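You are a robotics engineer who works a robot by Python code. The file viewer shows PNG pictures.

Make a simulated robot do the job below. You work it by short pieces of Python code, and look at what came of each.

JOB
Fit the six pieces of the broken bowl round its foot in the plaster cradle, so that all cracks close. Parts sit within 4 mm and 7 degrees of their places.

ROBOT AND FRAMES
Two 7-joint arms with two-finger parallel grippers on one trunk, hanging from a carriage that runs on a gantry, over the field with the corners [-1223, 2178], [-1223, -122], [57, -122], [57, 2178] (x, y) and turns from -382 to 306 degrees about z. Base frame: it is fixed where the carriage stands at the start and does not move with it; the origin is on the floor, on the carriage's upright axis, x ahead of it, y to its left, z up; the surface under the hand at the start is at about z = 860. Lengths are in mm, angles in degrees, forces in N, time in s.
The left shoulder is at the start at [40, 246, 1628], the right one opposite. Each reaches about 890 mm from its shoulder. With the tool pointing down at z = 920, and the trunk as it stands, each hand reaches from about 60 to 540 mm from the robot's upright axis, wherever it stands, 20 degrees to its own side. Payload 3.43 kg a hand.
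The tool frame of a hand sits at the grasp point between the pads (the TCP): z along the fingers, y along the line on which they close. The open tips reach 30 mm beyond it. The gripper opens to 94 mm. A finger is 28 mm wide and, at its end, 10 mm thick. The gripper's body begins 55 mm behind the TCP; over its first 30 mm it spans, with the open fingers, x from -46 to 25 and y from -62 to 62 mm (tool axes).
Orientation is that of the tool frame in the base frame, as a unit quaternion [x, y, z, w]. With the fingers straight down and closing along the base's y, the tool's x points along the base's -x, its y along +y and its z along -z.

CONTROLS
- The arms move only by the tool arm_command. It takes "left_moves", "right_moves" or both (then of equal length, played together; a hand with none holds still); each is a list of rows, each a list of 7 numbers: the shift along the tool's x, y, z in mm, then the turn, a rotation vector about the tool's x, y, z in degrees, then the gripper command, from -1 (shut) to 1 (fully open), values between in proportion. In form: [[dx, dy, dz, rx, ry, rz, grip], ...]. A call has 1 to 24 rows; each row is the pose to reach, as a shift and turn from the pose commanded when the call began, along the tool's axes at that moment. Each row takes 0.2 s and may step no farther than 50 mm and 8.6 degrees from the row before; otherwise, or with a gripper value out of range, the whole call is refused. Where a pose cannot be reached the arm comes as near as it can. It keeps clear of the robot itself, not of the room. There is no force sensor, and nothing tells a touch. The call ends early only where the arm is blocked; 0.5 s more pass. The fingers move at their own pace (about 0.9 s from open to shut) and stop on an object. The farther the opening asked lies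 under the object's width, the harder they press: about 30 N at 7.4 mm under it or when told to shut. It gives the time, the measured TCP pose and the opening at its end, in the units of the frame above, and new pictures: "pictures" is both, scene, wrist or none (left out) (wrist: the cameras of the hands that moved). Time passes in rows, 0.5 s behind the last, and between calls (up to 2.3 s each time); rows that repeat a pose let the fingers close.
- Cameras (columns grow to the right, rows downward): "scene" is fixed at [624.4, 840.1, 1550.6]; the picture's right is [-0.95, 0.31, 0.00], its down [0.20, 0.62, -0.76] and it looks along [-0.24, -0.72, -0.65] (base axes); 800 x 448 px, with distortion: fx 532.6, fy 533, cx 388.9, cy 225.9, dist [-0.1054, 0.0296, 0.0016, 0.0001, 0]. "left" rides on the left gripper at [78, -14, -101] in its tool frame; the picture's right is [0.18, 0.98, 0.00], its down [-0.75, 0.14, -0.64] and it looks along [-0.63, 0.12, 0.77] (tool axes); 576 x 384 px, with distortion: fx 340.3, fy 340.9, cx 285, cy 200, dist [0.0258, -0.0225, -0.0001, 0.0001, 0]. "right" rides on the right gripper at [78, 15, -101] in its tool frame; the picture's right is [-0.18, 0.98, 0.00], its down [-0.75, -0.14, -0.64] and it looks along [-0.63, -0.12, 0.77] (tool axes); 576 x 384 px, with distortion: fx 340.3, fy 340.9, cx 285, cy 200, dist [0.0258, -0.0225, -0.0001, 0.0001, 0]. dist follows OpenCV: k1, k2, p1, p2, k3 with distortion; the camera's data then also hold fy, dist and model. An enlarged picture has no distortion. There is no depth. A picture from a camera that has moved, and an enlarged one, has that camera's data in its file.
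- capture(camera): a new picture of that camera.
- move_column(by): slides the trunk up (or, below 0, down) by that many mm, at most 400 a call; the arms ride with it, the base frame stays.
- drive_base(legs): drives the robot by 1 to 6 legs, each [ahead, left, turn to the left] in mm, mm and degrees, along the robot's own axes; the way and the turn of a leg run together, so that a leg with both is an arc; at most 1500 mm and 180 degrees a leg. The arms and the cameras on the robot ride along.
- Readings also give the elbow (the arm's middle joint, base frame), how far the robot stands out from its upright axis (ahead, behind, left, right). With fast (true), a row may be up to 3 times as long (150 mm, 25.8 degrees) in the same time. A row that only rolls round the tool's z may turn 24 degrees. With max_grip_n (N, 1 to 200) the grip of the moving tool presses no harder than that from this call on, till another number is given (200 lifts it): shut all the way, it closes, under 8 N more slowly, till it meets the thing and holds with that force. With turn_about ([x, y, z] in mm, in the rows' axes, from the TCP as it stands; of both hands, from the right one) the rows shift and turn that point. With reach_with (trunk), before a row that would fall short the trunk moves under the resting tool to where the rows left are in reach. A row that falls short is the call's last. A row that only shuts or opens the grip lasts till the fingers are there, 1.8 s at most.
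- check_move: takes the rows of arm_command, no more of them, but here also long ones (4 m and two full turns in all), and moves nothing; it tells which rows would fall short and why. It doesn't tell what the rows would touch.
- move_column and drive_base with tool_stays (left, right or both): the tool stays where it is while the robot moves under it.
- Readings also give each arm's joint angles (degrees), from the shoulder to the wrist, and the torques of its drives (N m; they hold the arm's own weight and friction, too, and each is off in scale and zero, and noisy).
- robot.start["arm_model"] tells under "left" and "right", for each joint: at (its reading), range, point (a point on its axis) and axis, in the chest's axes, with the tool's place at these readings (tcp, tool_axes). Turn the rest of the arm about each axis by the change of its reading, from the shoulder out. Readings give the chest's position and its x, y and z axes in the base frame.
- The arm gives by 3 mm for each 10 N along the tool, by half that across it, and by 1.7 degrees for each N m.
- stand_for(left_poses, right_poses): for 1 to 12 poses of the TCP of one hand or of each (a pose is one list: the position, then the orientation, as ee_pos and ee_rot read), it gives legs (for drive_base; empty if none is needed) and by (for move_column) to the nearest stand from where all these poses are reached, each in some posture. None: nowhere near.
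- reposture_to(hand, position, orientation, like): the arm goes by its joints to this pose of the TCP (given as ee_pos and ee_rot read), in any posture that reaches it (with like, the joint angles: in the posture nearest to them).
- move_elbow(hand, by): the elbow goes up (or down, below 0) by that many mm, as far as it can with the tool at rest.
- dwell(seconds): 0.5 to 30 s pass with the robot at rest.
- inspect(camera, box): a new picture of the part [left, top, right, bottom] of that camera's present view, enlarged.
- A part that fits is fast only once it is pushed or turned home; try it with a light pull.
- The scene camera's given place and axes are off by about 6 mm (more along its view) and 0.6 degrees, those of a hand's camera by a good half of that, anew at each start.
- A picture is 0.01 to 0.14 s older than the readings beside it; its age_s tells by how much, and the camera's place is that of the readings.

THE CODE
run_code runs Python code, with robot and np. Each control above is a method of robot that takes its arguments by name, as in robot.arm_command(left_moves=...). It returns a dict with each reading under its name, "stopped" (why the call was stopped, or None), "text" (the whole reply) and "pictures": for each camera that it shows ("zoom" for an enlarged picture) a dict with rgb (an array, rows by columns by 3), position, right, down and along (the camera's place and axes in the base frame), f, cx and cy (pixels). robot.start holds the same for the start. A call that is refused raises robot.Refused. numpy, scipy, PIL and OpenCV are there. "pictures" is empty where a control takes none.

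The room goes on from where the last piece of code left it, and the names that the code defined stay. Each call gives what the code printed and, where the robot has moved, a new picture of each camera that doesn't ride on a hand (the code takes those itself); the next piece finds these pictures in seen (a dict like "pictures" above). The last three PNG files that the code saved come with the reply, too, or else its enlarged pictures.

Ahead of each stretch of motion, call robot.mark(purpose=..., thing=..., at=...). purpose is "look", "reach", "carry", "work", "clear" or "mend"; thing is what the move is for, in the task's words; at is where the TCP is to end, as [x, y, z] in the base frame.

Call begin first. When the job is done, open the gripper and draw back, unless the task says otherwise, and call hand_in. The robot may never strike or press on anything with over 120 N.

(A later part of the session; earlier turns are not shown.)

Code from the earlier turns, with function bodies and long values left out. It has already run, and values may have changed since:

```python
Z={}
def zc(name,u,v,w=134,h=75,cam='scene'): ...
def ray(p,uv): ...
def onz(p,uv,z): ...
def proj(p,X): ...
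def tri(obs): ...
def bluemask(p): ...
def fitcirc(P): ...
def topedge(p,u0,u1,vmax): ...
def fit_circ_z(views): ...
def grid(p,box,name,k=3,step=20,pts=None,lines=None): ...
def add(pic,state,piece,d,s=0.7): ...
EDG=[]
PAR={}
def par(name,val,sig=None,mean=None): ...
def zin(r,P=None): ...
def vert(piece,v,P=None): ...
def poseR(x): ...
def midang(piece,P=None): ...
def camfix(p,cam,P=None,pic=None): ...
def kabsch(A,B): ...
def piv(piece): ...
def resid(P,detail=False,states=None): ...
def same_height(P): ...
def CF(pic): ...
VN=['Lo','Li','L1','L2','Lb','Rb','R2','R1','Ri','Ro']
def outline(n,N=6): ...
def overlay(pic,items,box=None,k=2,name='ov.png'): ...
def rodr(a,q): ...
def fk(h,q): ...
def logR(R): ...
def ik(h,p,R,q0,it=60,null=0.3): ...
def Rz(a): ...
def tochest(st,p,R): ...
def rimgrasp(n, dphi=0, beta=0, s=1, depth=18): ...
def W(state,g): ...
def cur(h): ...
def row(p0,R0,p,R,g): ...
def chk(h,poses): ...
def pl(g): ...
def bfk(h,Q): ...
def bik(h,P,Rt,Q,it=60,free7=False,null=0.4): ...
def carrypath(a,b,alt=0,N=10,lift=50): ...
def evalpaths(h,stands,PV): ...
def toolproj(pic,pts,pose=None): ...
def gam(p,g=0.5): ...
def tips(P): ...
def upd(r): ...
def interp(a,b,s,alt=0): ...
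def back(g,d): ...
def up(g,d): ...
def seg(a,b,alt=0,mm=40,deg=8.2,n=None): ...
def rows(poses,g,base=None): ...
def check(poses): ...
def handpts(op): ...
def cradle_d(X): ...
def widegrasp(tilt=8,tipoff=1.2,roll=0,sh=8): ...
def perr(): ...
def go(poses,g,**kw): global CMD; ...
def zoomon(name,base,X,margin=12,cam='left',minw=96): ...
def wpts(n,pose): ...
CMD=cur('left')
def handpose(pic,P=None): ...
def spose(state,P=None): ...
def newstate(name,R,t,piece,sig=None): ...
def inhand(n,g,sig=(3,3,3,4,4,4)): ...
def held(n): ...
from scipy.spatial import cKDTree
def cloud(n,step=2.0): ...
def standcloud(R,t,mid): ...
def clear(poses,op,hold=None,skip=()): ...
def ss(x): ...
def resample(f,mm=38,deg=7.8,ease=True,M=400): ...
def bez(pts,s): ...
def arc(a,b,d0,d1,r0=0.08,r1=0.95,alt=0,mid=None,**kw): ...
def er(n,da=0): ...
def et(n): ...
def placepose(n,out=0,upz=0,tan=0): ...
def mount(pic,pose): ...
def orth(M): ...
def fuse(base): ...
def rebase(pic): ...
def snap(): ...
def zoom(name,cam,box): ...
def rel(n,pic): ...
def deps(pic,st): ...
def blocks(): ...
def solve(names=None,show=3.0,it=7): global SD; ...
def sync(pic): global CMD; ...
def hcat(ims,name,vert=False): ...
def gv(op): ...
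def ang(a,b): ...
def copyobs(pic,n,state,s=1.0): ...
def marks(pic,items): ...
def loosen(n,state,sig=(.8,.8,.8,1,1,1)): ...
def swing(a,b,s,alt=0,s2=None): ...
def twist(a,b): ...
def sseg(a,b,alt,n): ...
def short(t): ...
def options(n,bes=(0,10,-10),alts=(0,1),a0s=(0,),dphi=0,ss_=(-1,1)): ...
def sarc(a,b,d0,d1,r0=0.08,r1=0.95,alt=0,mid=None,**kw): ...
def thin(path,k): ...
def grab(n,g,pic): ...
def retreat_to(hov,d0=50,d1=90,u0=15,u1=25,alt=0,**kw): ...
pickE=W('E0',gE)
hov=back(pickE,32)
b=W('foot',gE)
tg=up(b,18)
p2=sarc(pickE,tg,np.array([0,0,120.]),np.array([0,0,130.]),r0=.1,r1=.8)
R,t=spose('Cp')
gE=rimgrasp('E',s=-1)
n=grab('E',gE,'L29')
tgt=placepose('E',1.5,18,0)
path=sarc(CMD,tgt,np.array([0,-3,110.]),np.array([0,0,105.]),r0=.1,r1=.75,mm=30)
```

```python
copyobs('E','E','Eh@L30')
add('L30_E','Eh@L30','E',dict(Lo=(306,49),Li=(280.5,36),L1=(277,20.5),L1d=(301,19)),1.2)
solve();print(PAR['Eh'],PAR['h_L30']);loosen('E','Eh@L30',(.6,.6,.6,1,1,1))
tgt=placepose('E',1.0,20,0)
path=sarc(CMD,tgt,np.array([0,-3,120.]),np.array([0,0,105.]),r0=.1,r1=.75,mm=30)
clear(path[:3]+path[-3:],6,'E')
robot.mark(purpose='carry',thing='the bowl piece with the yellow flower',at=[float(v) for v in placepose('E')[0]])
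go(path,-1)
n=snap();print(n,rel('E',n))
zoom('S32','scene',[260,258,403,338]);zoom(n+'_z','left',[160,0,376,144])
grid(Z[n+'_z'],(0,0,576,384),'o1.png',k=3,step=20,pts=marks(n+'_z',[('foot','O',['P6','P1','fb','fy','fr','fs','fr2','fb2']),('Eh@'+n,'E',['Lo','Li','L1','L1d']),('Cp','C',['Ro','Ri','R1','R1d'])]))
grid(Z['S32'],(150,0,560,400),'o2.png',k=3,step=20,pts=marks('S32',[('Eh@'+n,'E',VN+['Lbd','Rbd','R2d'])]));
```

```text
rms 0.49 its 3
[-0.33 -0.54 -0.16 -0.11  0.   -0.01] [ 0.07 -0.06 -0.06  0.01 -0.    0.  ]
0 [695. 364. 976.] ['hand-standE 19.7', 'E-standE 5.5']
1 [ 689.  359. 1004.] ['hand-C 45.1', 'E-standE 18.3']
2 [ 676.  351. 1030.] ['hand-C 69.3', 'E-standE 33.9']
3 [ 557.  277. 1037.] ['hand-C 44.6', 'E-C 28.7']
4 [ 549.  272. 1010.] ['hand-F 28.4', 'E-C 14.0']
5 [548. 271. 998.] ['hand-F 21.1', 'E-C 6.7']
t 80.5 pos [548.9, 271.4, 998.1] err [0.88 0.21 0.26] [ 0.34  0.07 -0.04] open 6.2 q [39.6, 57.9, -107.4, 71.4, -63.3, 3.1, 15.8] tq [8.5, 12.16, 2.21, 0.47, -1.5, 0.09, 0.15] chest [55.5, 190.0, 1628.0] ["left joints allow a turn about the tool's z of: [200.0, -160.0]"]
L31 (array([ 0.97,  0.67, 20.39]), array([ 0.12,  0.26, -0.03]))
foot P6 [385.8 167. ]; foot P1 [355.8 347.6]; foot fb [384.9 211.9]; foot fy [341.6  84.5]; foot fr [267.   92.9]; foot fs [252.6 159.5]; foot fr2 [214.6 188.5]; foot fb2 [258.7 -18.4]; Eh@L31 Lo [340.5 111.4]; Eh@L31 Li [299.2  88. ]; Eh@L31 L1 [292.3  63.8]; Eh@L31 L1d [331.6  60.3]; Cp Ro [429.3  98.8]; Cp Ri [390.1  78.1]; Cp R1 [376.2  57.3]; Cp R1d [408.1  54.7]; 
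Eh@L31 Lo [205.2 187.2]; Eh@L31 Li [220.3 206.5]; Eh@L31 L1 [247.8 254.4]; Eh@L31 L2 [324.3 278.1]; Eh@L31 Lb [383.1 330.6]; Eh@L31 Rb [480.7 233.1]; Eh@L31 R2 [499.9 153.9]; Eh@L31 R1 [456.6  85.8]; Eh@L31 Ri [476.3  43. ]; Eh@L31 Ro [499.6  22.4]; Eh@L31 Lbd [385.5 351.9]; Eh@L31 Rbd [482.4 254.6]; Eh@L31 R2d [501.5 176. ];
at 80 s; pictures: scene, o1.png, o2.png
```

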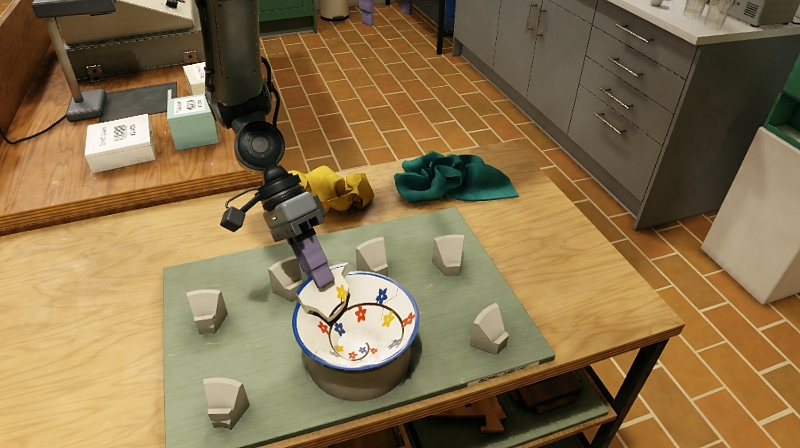

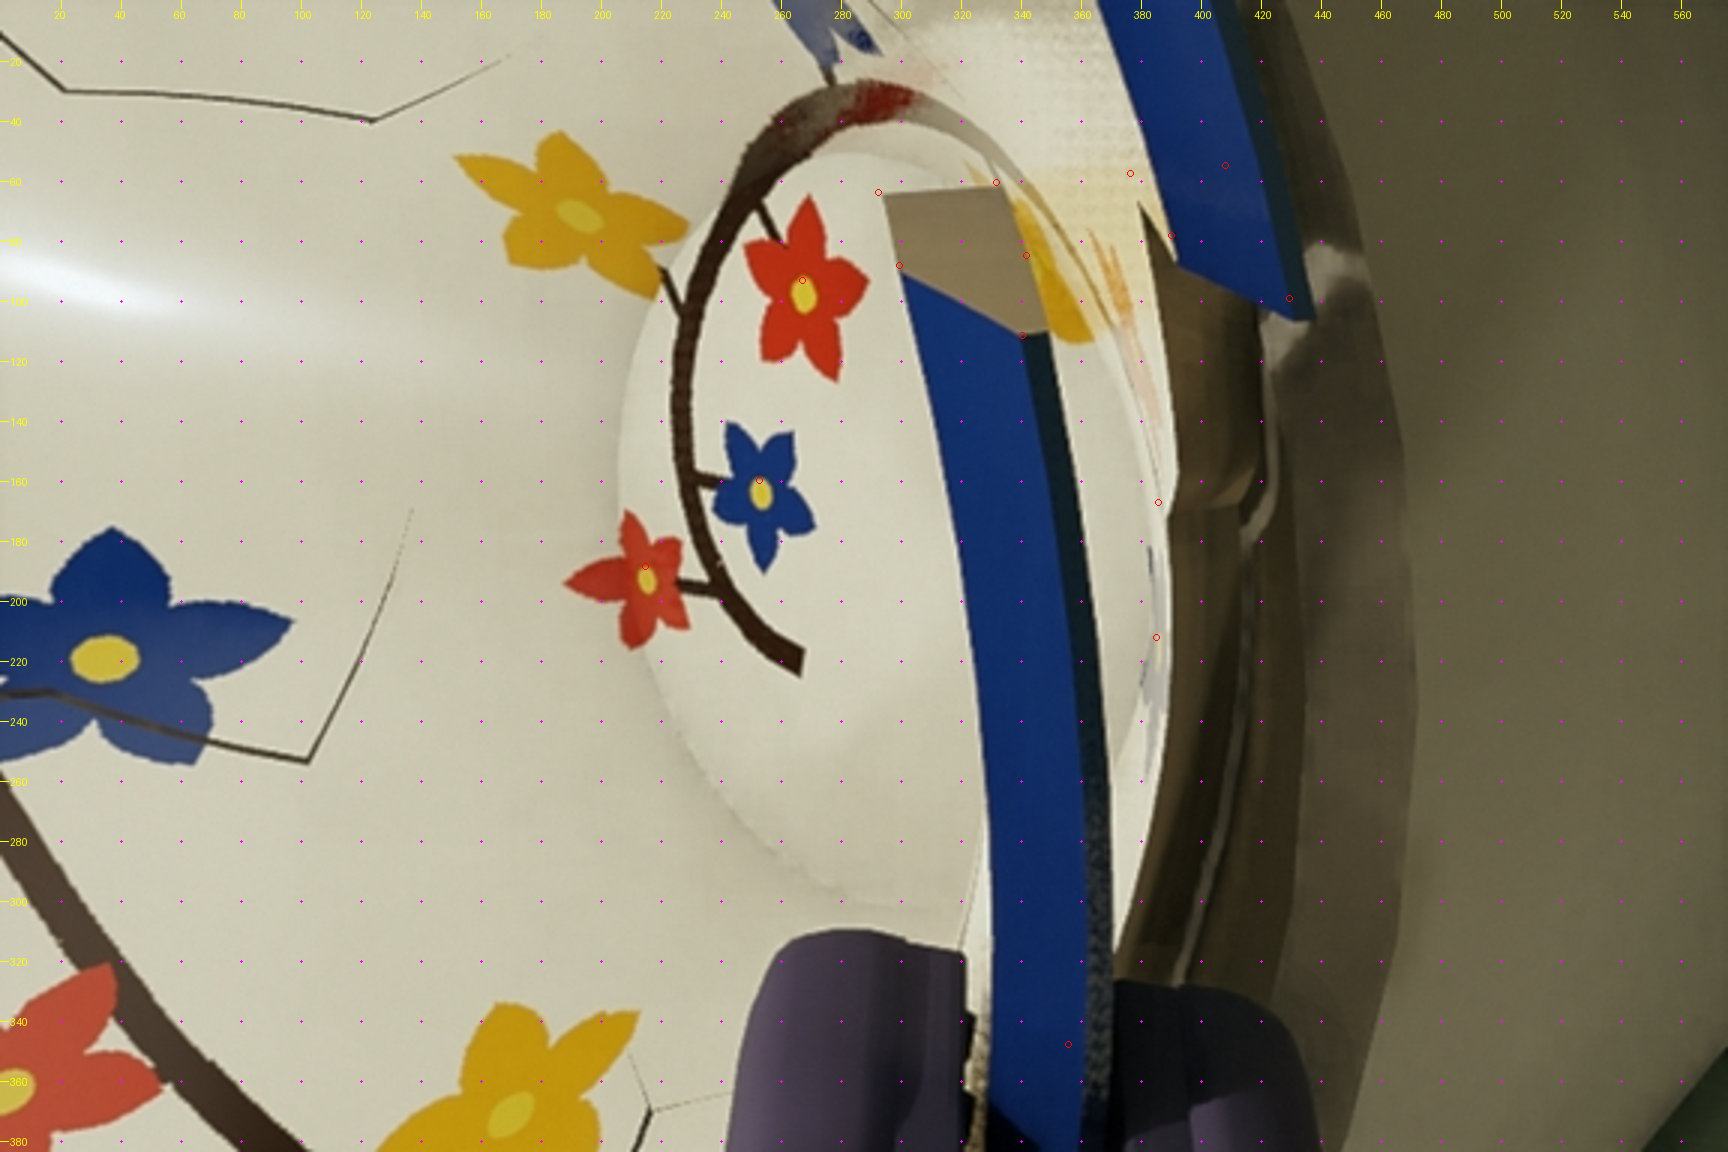

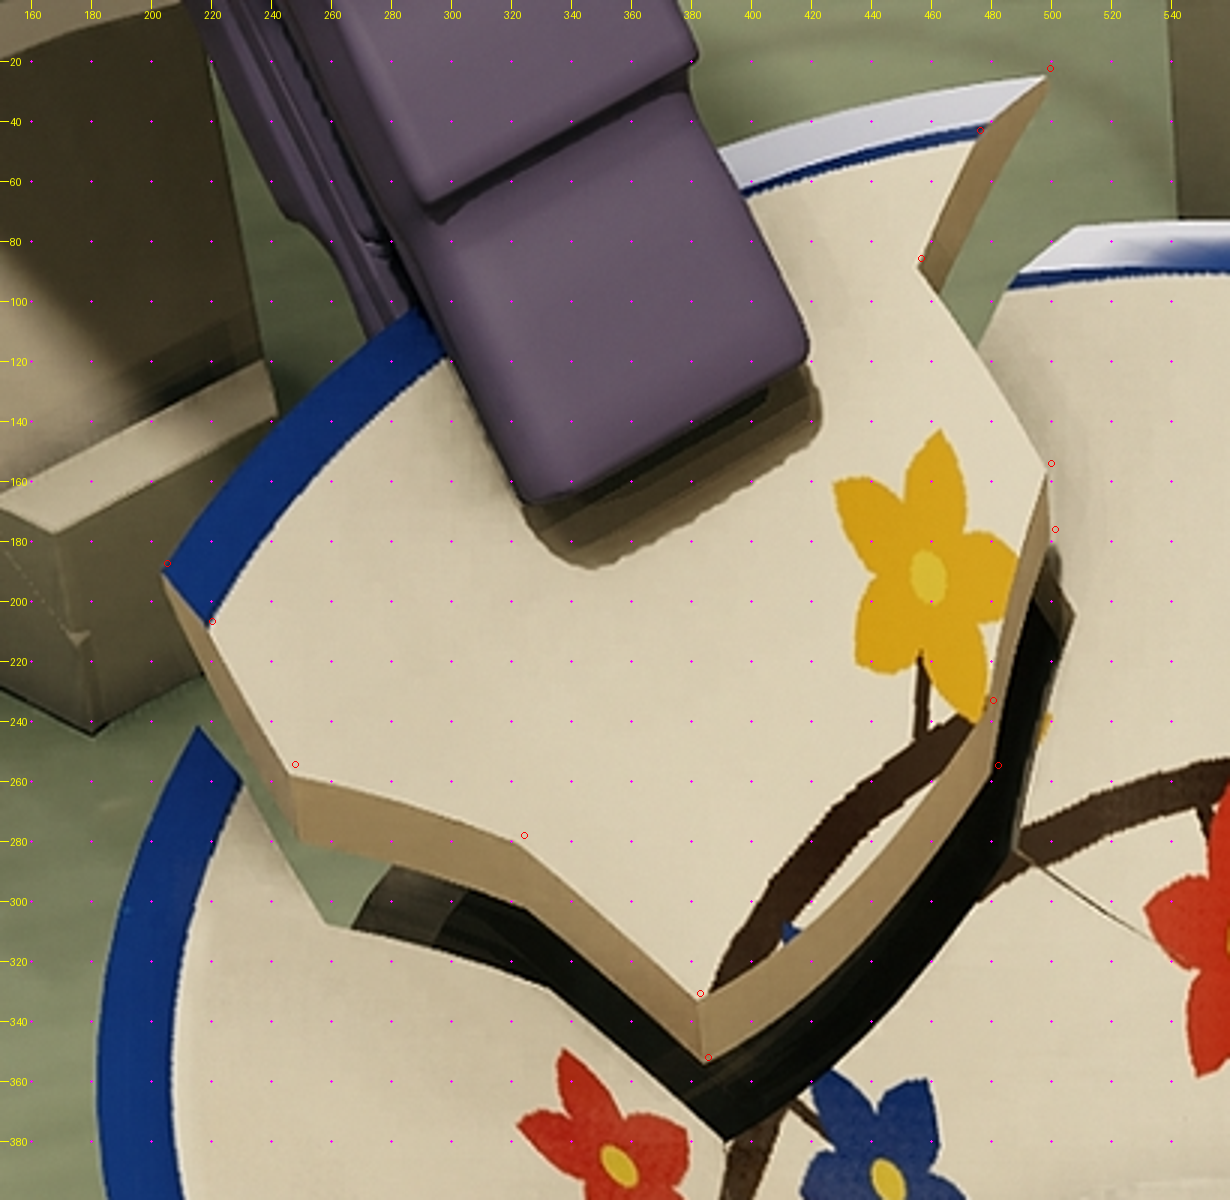

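```python
add('L31_z','foot','O',dict(fr=(267.5,98),fs=(253.3,164),fr2=(215.3,193),P3=(102.5,253.5)),1.0)
add('L31_z','Eh@L31','E',dict(Lo=(340.3,111.3),Li=(299,89),L1=(294,64.5),L1d=(334,61.5)),1.0)
add('L31_z','Cp','C',dict(Ro=(430.5,106.5),Ri=(392,86.5),R1=(379,66.5)),1.2)
EDG.append(('L31_z','Eh@L31','rim',np.array([(351,180),(358.5,250),(361.5,320),(359.5,375)],float),1.5))
add('S32','Eh@L31','E',dict(Lo=(203.5,190),Li=(218.7,209),L1=(246,257.3),L1d=(249.3,279.3),L2=(322.5,280.7),L2d=(325.3,302.3),Lb=(382,333),Lbd=(384.3,354),Rb=(478.5,236),Rbd=(480,257),R2=(498.3,156.7),R1=(455.3,88.7),Ri=(475,45.7),Ro=(497.7,24.7)),0.6)
solve();print(PAR['Eh'],SD['Eh'],PAR['h_L31'],rel('E','L31'))
for n_ in 'CF':
    R,t=spose(n_+'p');Rf,tf=spose('foot');B_=np.c_[er('E'),et('E'),[0,0,1]]
    for v in (['Ro','R1','R2','Rb'] if n_=='C' else ['Lo','L1','L2','Lb']): print(n_,v,B_.T@(Rf.T@(R@vert(n_,v)+t-tf)-vert(n_,v)))
sync('L31')
go([placepose('E',.6,14,0),placepose('E',.6,10.5,0)],-1)
n=snap();print(n,rel('E',n))
zoom('S33','scene',[260,258,403,338]);zoom(n+'_z','left',[160,0,376,144])
grid(Z[n+'_z'],(150,0,500,384),'o1.png',k=3,step=20,pts=marks(n+'_z',[('foot','O',['fr','fs','fr2']),('Eh@'+n,'E',['Lo','Li','L1','L1d']),('Cp','C',['Ro','Ri','R1','R1d'])]))
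grid(Z['S33'],(180,30,540,400),'o2.png',k=4,step=20,pts=marks('S33',[('Eh@'+n,'E',VN+['L1d','L2d','Lbd','Rbd','R2d'])]));
```

```text
rms 0.50 its 3
[-0.43 -0.67  0.05 -0.84 -0.11  0.35] [0.19 0.22 0.39 0.2  0.11 0.18] [ 0.11 -0.55 -0.4   0.08 -0.03 -0.06] (array([ 0.52,  1.48, 20.18]), array([-0.13, -0.38, -0.26]))
C Ro [ 0.62  0.24 -0.49]
C R1 [ 0.54  0.23 -0.36]
C R2 [ 0.37  0.14 -0.22]
C Rb [ 0.22  0.07 -0.09]
F Lo [ 0.52 -0.44 -0.72]
F L1 [ 0.53 -0.43 -0.7 ]
F L2 [ 0.5  -0.4  -0.67]
F Lb [ 0.49 -0.38 -0.65]
t 81.2 pos [548.7, 271.6, 988.4] err [0.59 0.6  0.29] [-0.23 -0.24  0.11] open 6.2 q [38.7, 56.0, -107.5, 68.5, -62.8, 4.0, 15.5] tq [8.4, 11.89, 2.11, 0.32, -1.55, 0.03, 0.06] chest [55.6, 190.1, 1628.0] ["left joints allow a turn about the tool's z of: [200.0, -170.0]"]
L32 (array([-0.22,  0.19, 10.62]), array([ 0.08, -0.25,  0.12]))
foot fr [244.8  95.3]; foot fs [230.6 163.7]; foot fr2 [192.4 192.9]; Eh@L32 Lo [339.3 111.6]; Eh@L32 Li [299.   88.4]; Eh@L32 L1 [293.6  64.6]; Eh@L32 L1d [333.2  61.7]; Cp Ro [398.9 105.9]; Cp Ri [358.9  84.1]; Cp R1 [347.6  61.8]; Cp R1d [382.4  59.4]; 
Eh@L32 Lo [214.  214.7]; Eh@L32 Li [229.2 234. ]; Eh@L32 L1 [256.3 281.4]; Eh@L32 L2 [331.6 304.1]; Eh@L32 Lb [389.8 355.7]; Eh@L32 Rb [486.  258.4]; Eh@L32 R2 [505.1 179.9]; Eh@L32 R1 [462.2 112.4]; Eh@L32 Ri [481.7  69.7]; Eh@L32 Ro [504.4  49. ]; Eh@L32 L1d [259.6 303.5]; Eh@L32 L2d [334.3 325.5]; Eh@L32 Lbd [392.  376.6]; Eh@L32 Rbd [487.4 279.4]; Eh@L32 R2d [506.4 201.4];
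at 81 s; pictures: scene, o1.png, o2.png
```

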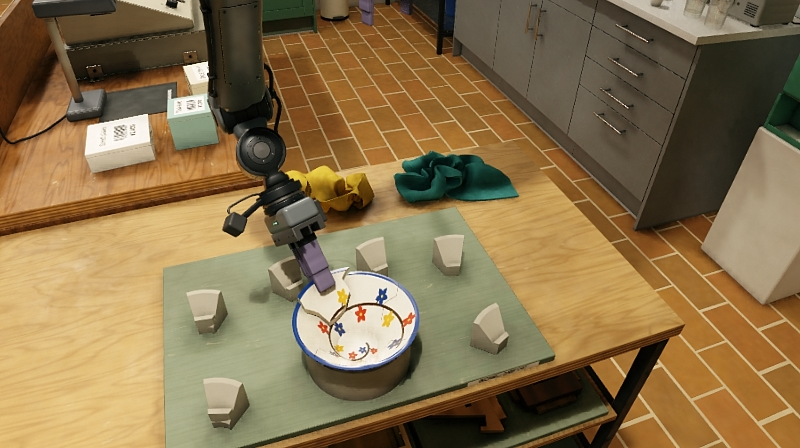

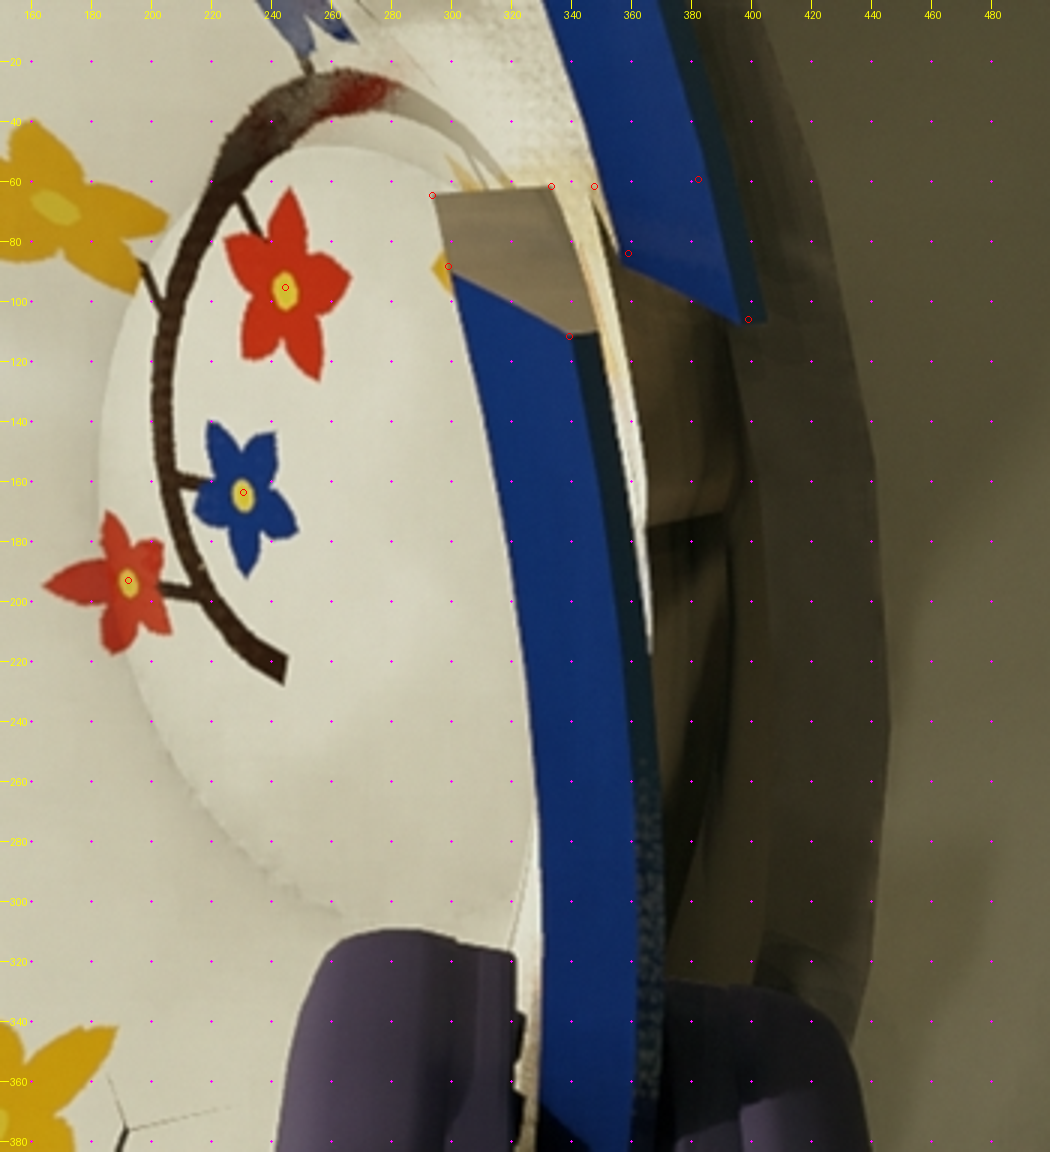

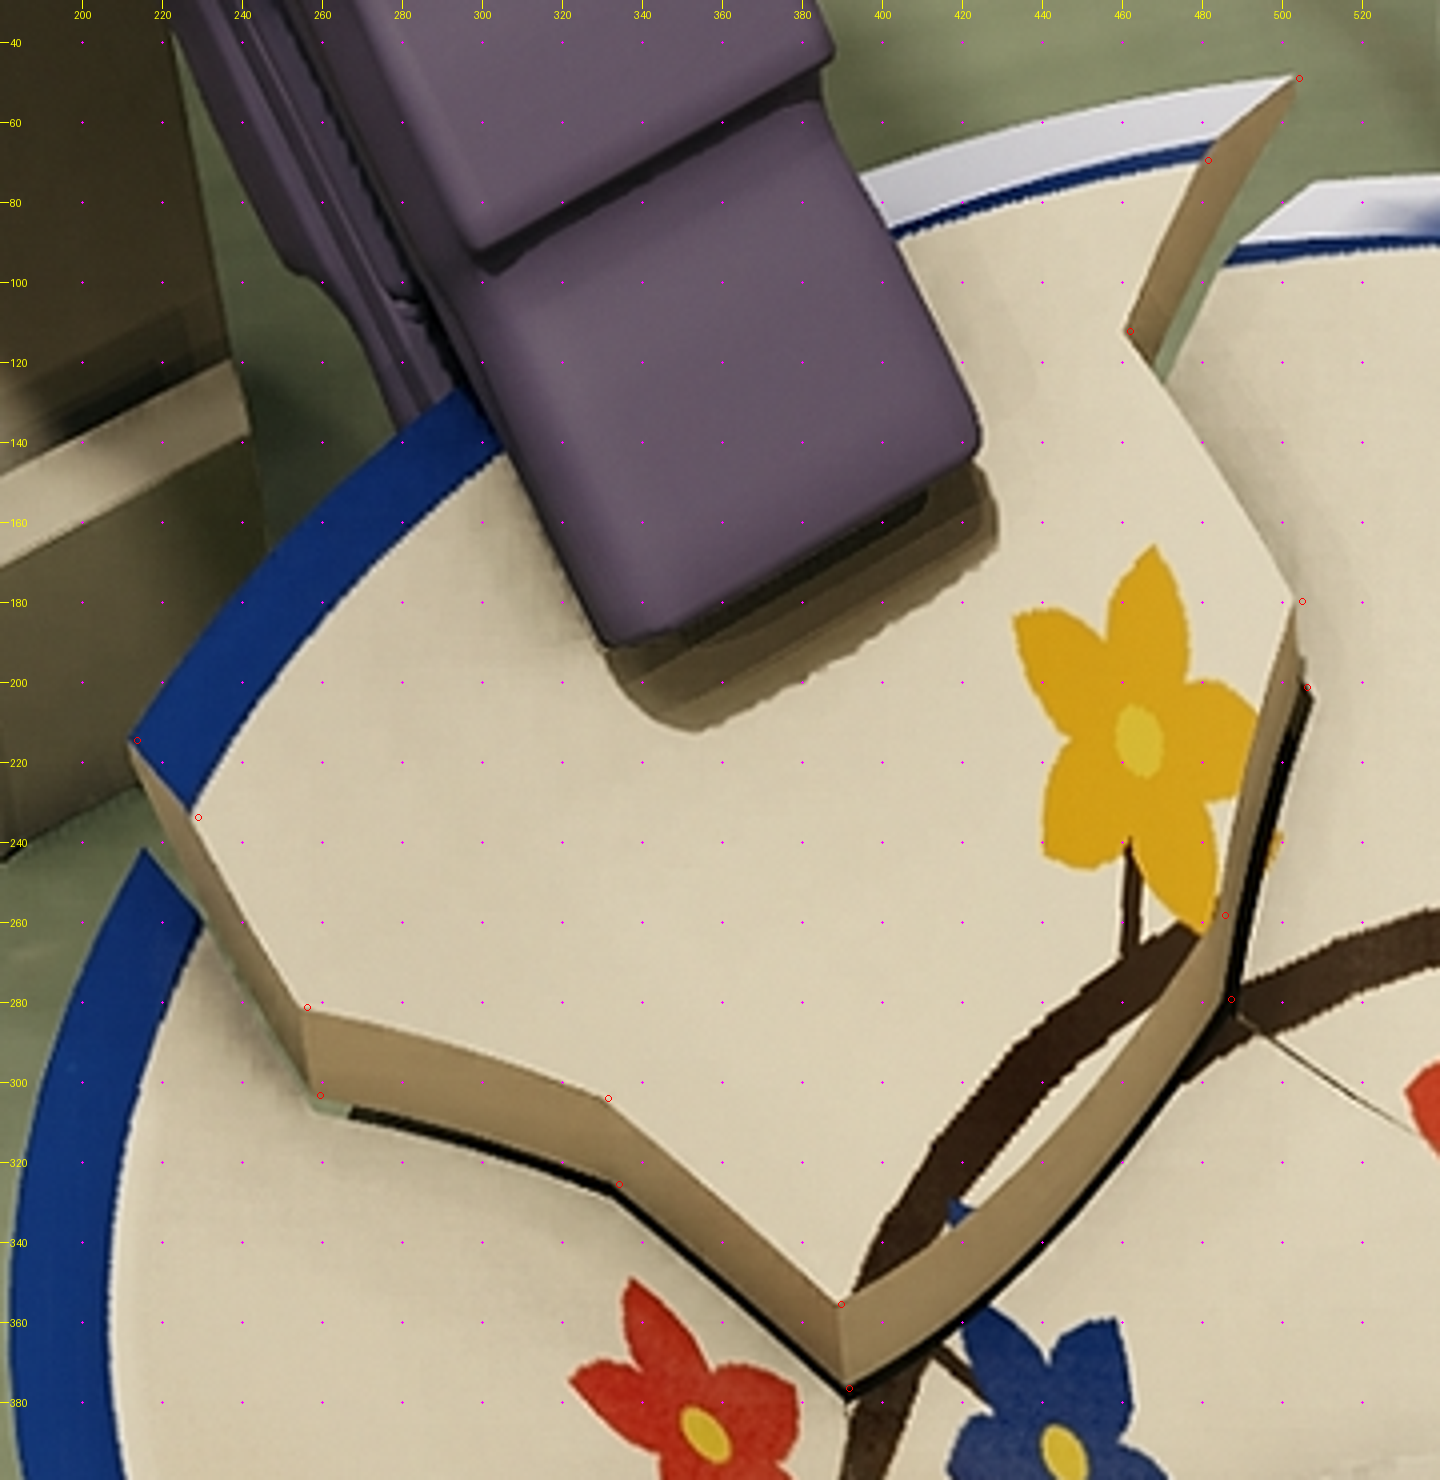

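```python
add('L32_z','foot','O',dict(fr=(244.7,96.5),fs=(230.5,164.7),fr2=(192.5,194)),1.0)
add('L32_z','Eh@L32','E',dict(Lo=(340.3,111.3),Li=(299,89),L1=(294,64.5),L1d=(334,61.5)),1.0)
add('L32_z','Cp','C',dict(Ro=(396.5,108),Ri=(356.5,86.5),R1=(346.3,64.5)),1.2)
add('S33','Eh@L32','E',dict(Lo=(211.7,214.5),Li=(227.3,233.7),L1=(254.5,281.3),L1d=(257.7,303.3),L2=(330,304),L2d=(332.7,325.3),Lb=(388.7,355.7),Lbd=(391,376.5),Rb=(484,258.5),Rbd=(485.3,279.5),R2=(503.5,179.7),R1=(460.7,112.3),Ri=(480.3,69.3),Ro=(503,48.3)),0.6)
add('S33','Cp','C',dict(Ro=(215.3,241.3),Ri=(230.7,261),R1=(258,307.7),R2=(333.5,329),Rb=(391.5,380)),0.6)
add('S33','Fp','F',dict(Lo=(507.3,74.7),Li=(484.7,96.3),L2=(508,204.7),Lb=(489,283)),0.6)
solve();print(rel('E','L32'),SD['h_L32'])
def gaps(pic):
    R,t=spose('Eh@'+pic);B_=np.c_[er('E'),et('E'),[0,0,1]]
    for n_,a,b in(('C','R','L'),('F','L','R')):
        Rn,tn=spose(n_+'p')
        print(n_,[(v,(B_.T@(R@vert('E',b+v)+t-Rn@vert(n_,a+v)-tn)).round(2).tolist()) for v in 'o12b'])
gaps('L32')
```

```text
rms 0.50 its 3
  big L26_z Ch@L26 Li [-0.71  3.31]
(array([-0.06,  0.57, 10.72]), array([ 0.03, -0.21,  0.08])) [0.3  0.27 0.3  0.06 0.07 0.09]
C [('o', [-0.71, 0.2, 11.2]), ('1', [-0.61, 0.22, 11.06]), ('2', [-0.43, 0.31, 10.9]), ('b', [-0.27, 0.38, 10.75])]
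F [('o', [-0.55, 1.19, 11.57]), ('1', [-0.6, 1.2, 11.59]), ('2', [-0.49, 1.16, 11.5]), ('b', [-0.49, 1.18, 11.5])]
at 81 s; pictures: none, as the robot has not moved
```

```python
sync('L32')
go([placepose('E',1.0,9.8,-.15),placepose('E',1.0,8.8,-.15)],-1)
n=snap();print(n,rel('E',n))
zoom('S34','scene',[260,258,403,338]);zoom(n+'_z','left',[160,0,376,144])
grid(Z[n+'_z'],(150,0,500,240),'o1.png',k=4,step=20,pts=marks(n+'_z',[('foot','O',['fr','fs','fr2']),('Eh@'+n,'E',['Lo','Li','L1','L1d']),('Cp','C',['Ro','Ri','R1'])]))
grid(Z['S34'],(180,30,540,400),'o2.png',k=4,step=20,pts=marks('S34',[('Eh@'+n,'E',VN+['L1d','L2d','Lbd','Rbd','R2d'])]));
```

```text
t 82.1 pos [547.4, 269.5, 986.3] err [-0.66 -1.09 -0.09] [-0.03 -0.09 -0.15] open 6.2 q [38.6, 55.4, -107.5, 67.9, -62.9, 4.2, 15.4] tq [9.68, 10.33, 2.35, -0.01, -1.4, 0.29, 0.03] chest [55.6, 190.1, 1628.0] ["left joints allow a turn about the tool's z of: [200.0, -170.0]"]
L33 (array([ 1.01, -0.95,  8.68]), array([ 0.05, -0.09, -0.1 ]))
foot fr [236.7  90.1]; foot fs [223.  159.1]; foot fr2 [185.2 189. ]; Eh@L33 Lo [339.6 111.6]; Eh@L33 Li [299.2  88.6]; Eh@L33 L1 [293.8  64.6]; Eh@L33 L1d [333.4  61.8]; Cp Ro [382.9  93.3]; Cp Ri [342.9  71.8]; Cp R1 [333.3  50.7]; 
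Eh@L33 Lo [215.4 214.3]; Eh@L33 Li [230.6 233.4]; Eh@L33 L1 [257.5 280.8]; Eh@L33 L2 [332.9 303.6]; Eh@L33 Lb [390.9 355.3]; Eh@L33 Rb [486.9 258.5]; Eh@L33 R2 [506.1 180.1]; Eh@L33 R1 [463.4 112.8]; Eh@L33 Ri [483.   70.3]; Eh@L33 Ro [505.7  49.6]; Eh@L33 L1d [260.9 302.8]; Eh@L33 L2d [335.6 325. ]; Eh@L33 Lbd [393.2 376.1]; Eh@L33 Rbd [488.4 279.5]; Eh@L33 R2d [507.6 201.6];
at 82 s; pictures: scene, o1.png, o2.png
```

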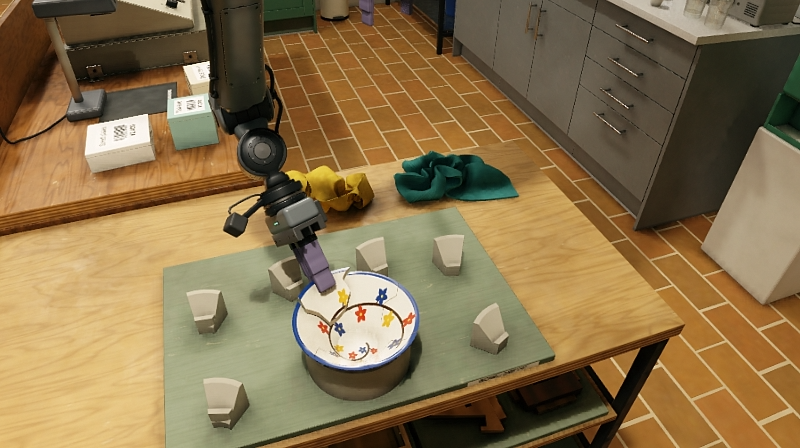

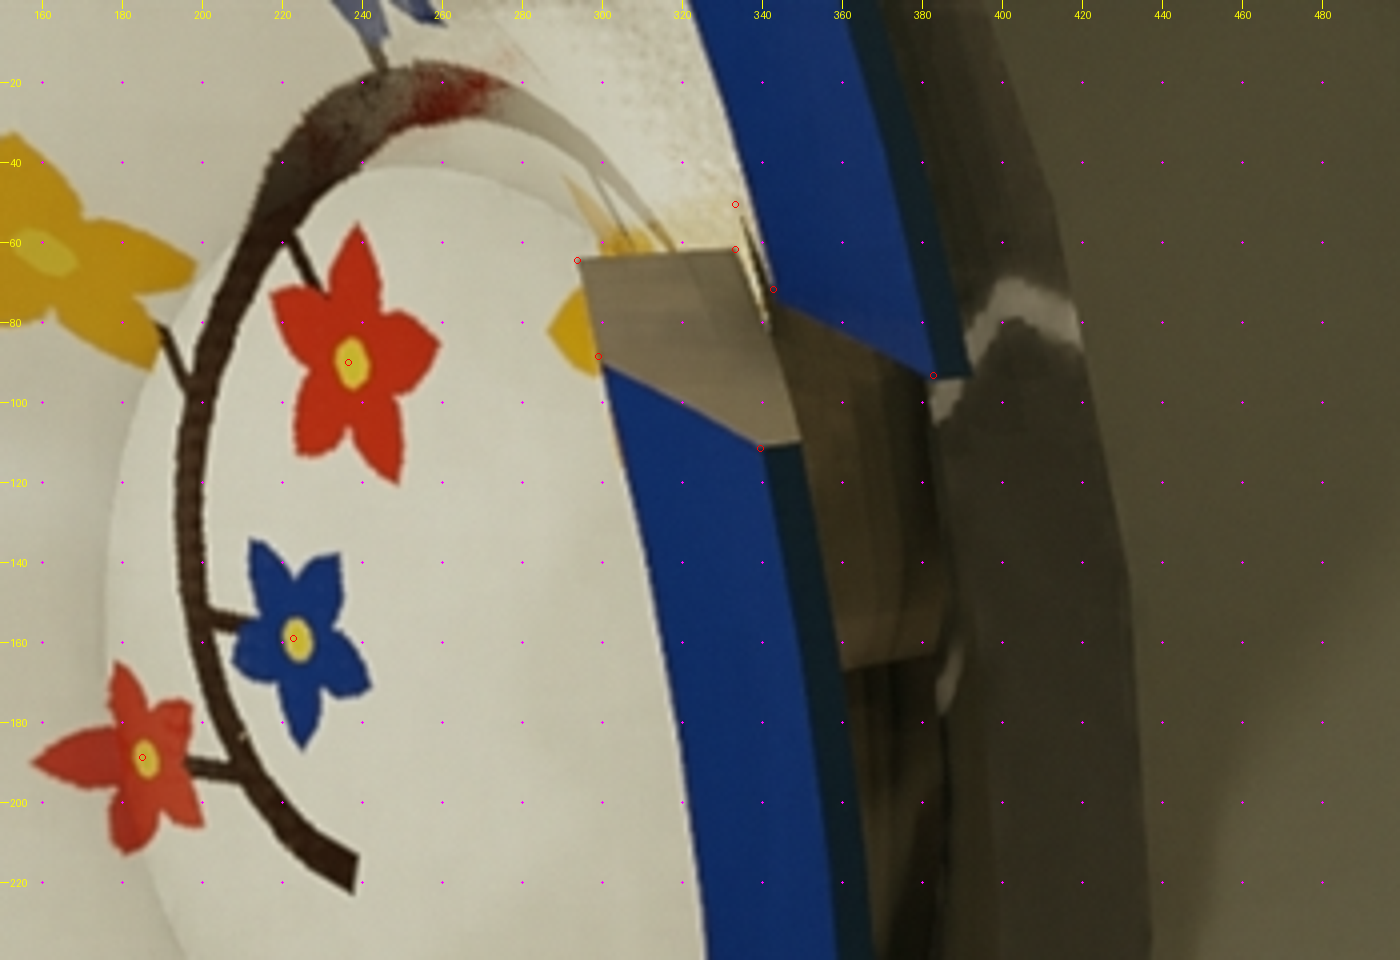

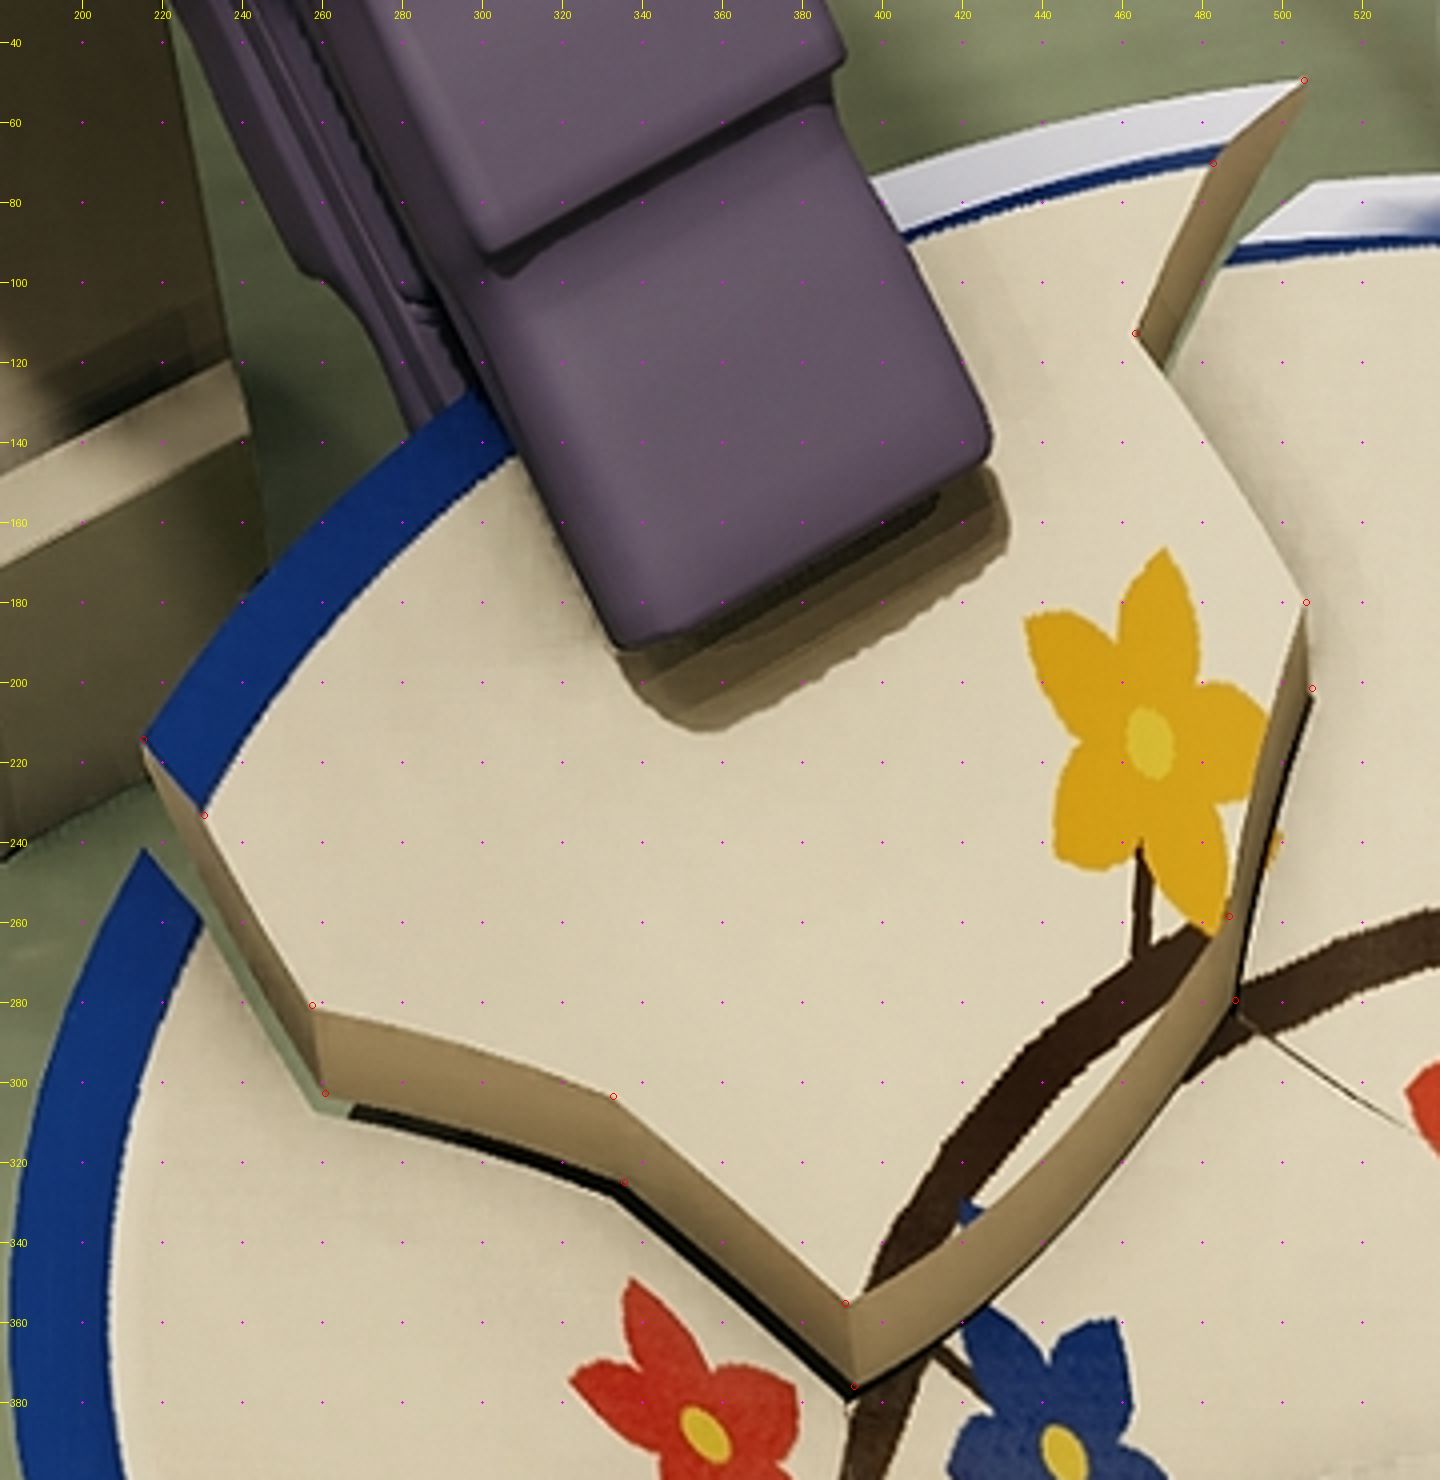

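```python
add('L33_z','foot','O',dict(fr=(237.5,90.3),fs=(224,159.3),fr2=(186,189.3)),1.0)
add('L33_z','Eh@L33','E',dict(Lo=(340.3,111.3),Li=(299,89),L1=(294,64.5),L1d=(334,61.5)),1.0)
add('L33_z','Cp','C',dict(Ro=(383,94.5),Ri=(343,74),R1=(334.3,53)),1.2)
add('S34','Eh@L33','E',dict(Lo=(214.7,214.5),Li=(230.3,233.7),L1=(257.3,281.3),L1d=(260.3,303),L2=(332.7,304),L2d=(335.3,325.3),Lb=(391,355.5),Lbd=(393.3,376.3),Rb=(486.5,258.5),R2=(506,180),R1=(463.3,112.7),Ri=(483,70),Ro=(505.5,49)),0.6)
solve();print(rel('E','L33'));gaps('L33')
sync('L33');r0=rel('E','L33')[0];a=CMD
d=et('E')*(-0.2-r0[1])+er('E')*(0.95-r0[0]);print(d)
go([(a[0]+d,a[1]),(a[0]+d+[0,0,-.6],a[1]),(a[0]+d+[0,0,-1.8],a[1]),(a[0]+d+[0,0,-3.6],a[1])],-1)
n=snap();print(n,rel('E',n))
zoom('S35','scene',[260,258,403,338]);zoom(n+'_z','left',[160,0,376,144])
grid(Z[n+'_z'],(150,0,500,240),'o1.png',k=4,step=20,pts=marks(n+'_z',[('foot','O',['fr','fs','fr2']),('Eh@'+n,'E',['Lo','Li','L1','L1d']),('Cp','C',['Ro','Ri','R1'])]))
grid(Z['S35'],(180,30,540,400),'o2.png',k=4,step=20,pts=marks('S35',[('Eh@'+n,'E',VN),('Cp','C',['Ro']),('Fp','F',['Lo'])]));
```

```text
rms 0.49 its 3
  big L26_z Ch@L26 Li [-0.76  3.36]
(array([ 0.9 , -0.81,  8.82]), array([-0.04, -0.08, -0.1 ]))
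C [('o', [0.48, -1.2, 9.2]), ('1', [0.54, -1.12, 9.13]), ('2', [0.58, -1.04, 9.02]), ('b', [0.64, -0.95, 8.92])]
F [('o', [0.3, -0.22, 9.74]), ('1', [0.28, -0.2, 9.76]), ('2', [0.34, -0.2, 9.71]), ('b', [0.35, -0.17, 9.71])]
[0.59 0.18 0.  ]
t 83.2 pos [548.5, 271.1, 981.0] err [ 0.57  0.48 -1.86] [ 0.04 -0.11  0.05] open 6.2 q [38.2, 54.5, -107.6, 66.3, -62.6, 4.7, 14.9] tq [8.86, 11.34, 1.73, 0.08, -1.52, 0.06, 0.06] chest [55.4, 190.0, 1628.0] ["left joints allow a turn about the tool's z of: [200.0, -170.0]"]
L34 (array([ 0.98, -0.35,  3.61]), array([ 0.04, -0.08, -0.02]))
foot fr [221.4  93.8]; foot fs [208.2 163.6]; foot fr2 [170.6 193.5]; Eh@L34 Lo [339.7 111.5]; Eh@L34 Li [299.3  88.6]; Eh@L34 L1 [293.9  64.6]; Eh@L34 L1d [333.5  61.8]; Cp Ro [358.1 101.4]; Cp Ri [317.8  79.3]; Cp R1 [310.4  56.9]; 
Eh@L34 Lo [215.6 228.7]; Eh@L34 Li [230.8 247.8]; Eh@L34 L1 [257.7 295. ]; Eh@L34 L2 [332.7 317.4]; Eh@L34 Lb [390.7 368.7]; Eh@L34 Rb [486.1 271.8]; Eh@L34 R2 [505.2 193.7]; Eh@L34 R1 [462.6 126.7]; Eh@L34 Ri [482.   84.2]; Eh@L34 Ro [504.7  63.5]; Cp Ro [216.  241.7]; Fp Lo [507.1  75.5];
at 83 s; pictures: scene, o1.png, o2.png
```

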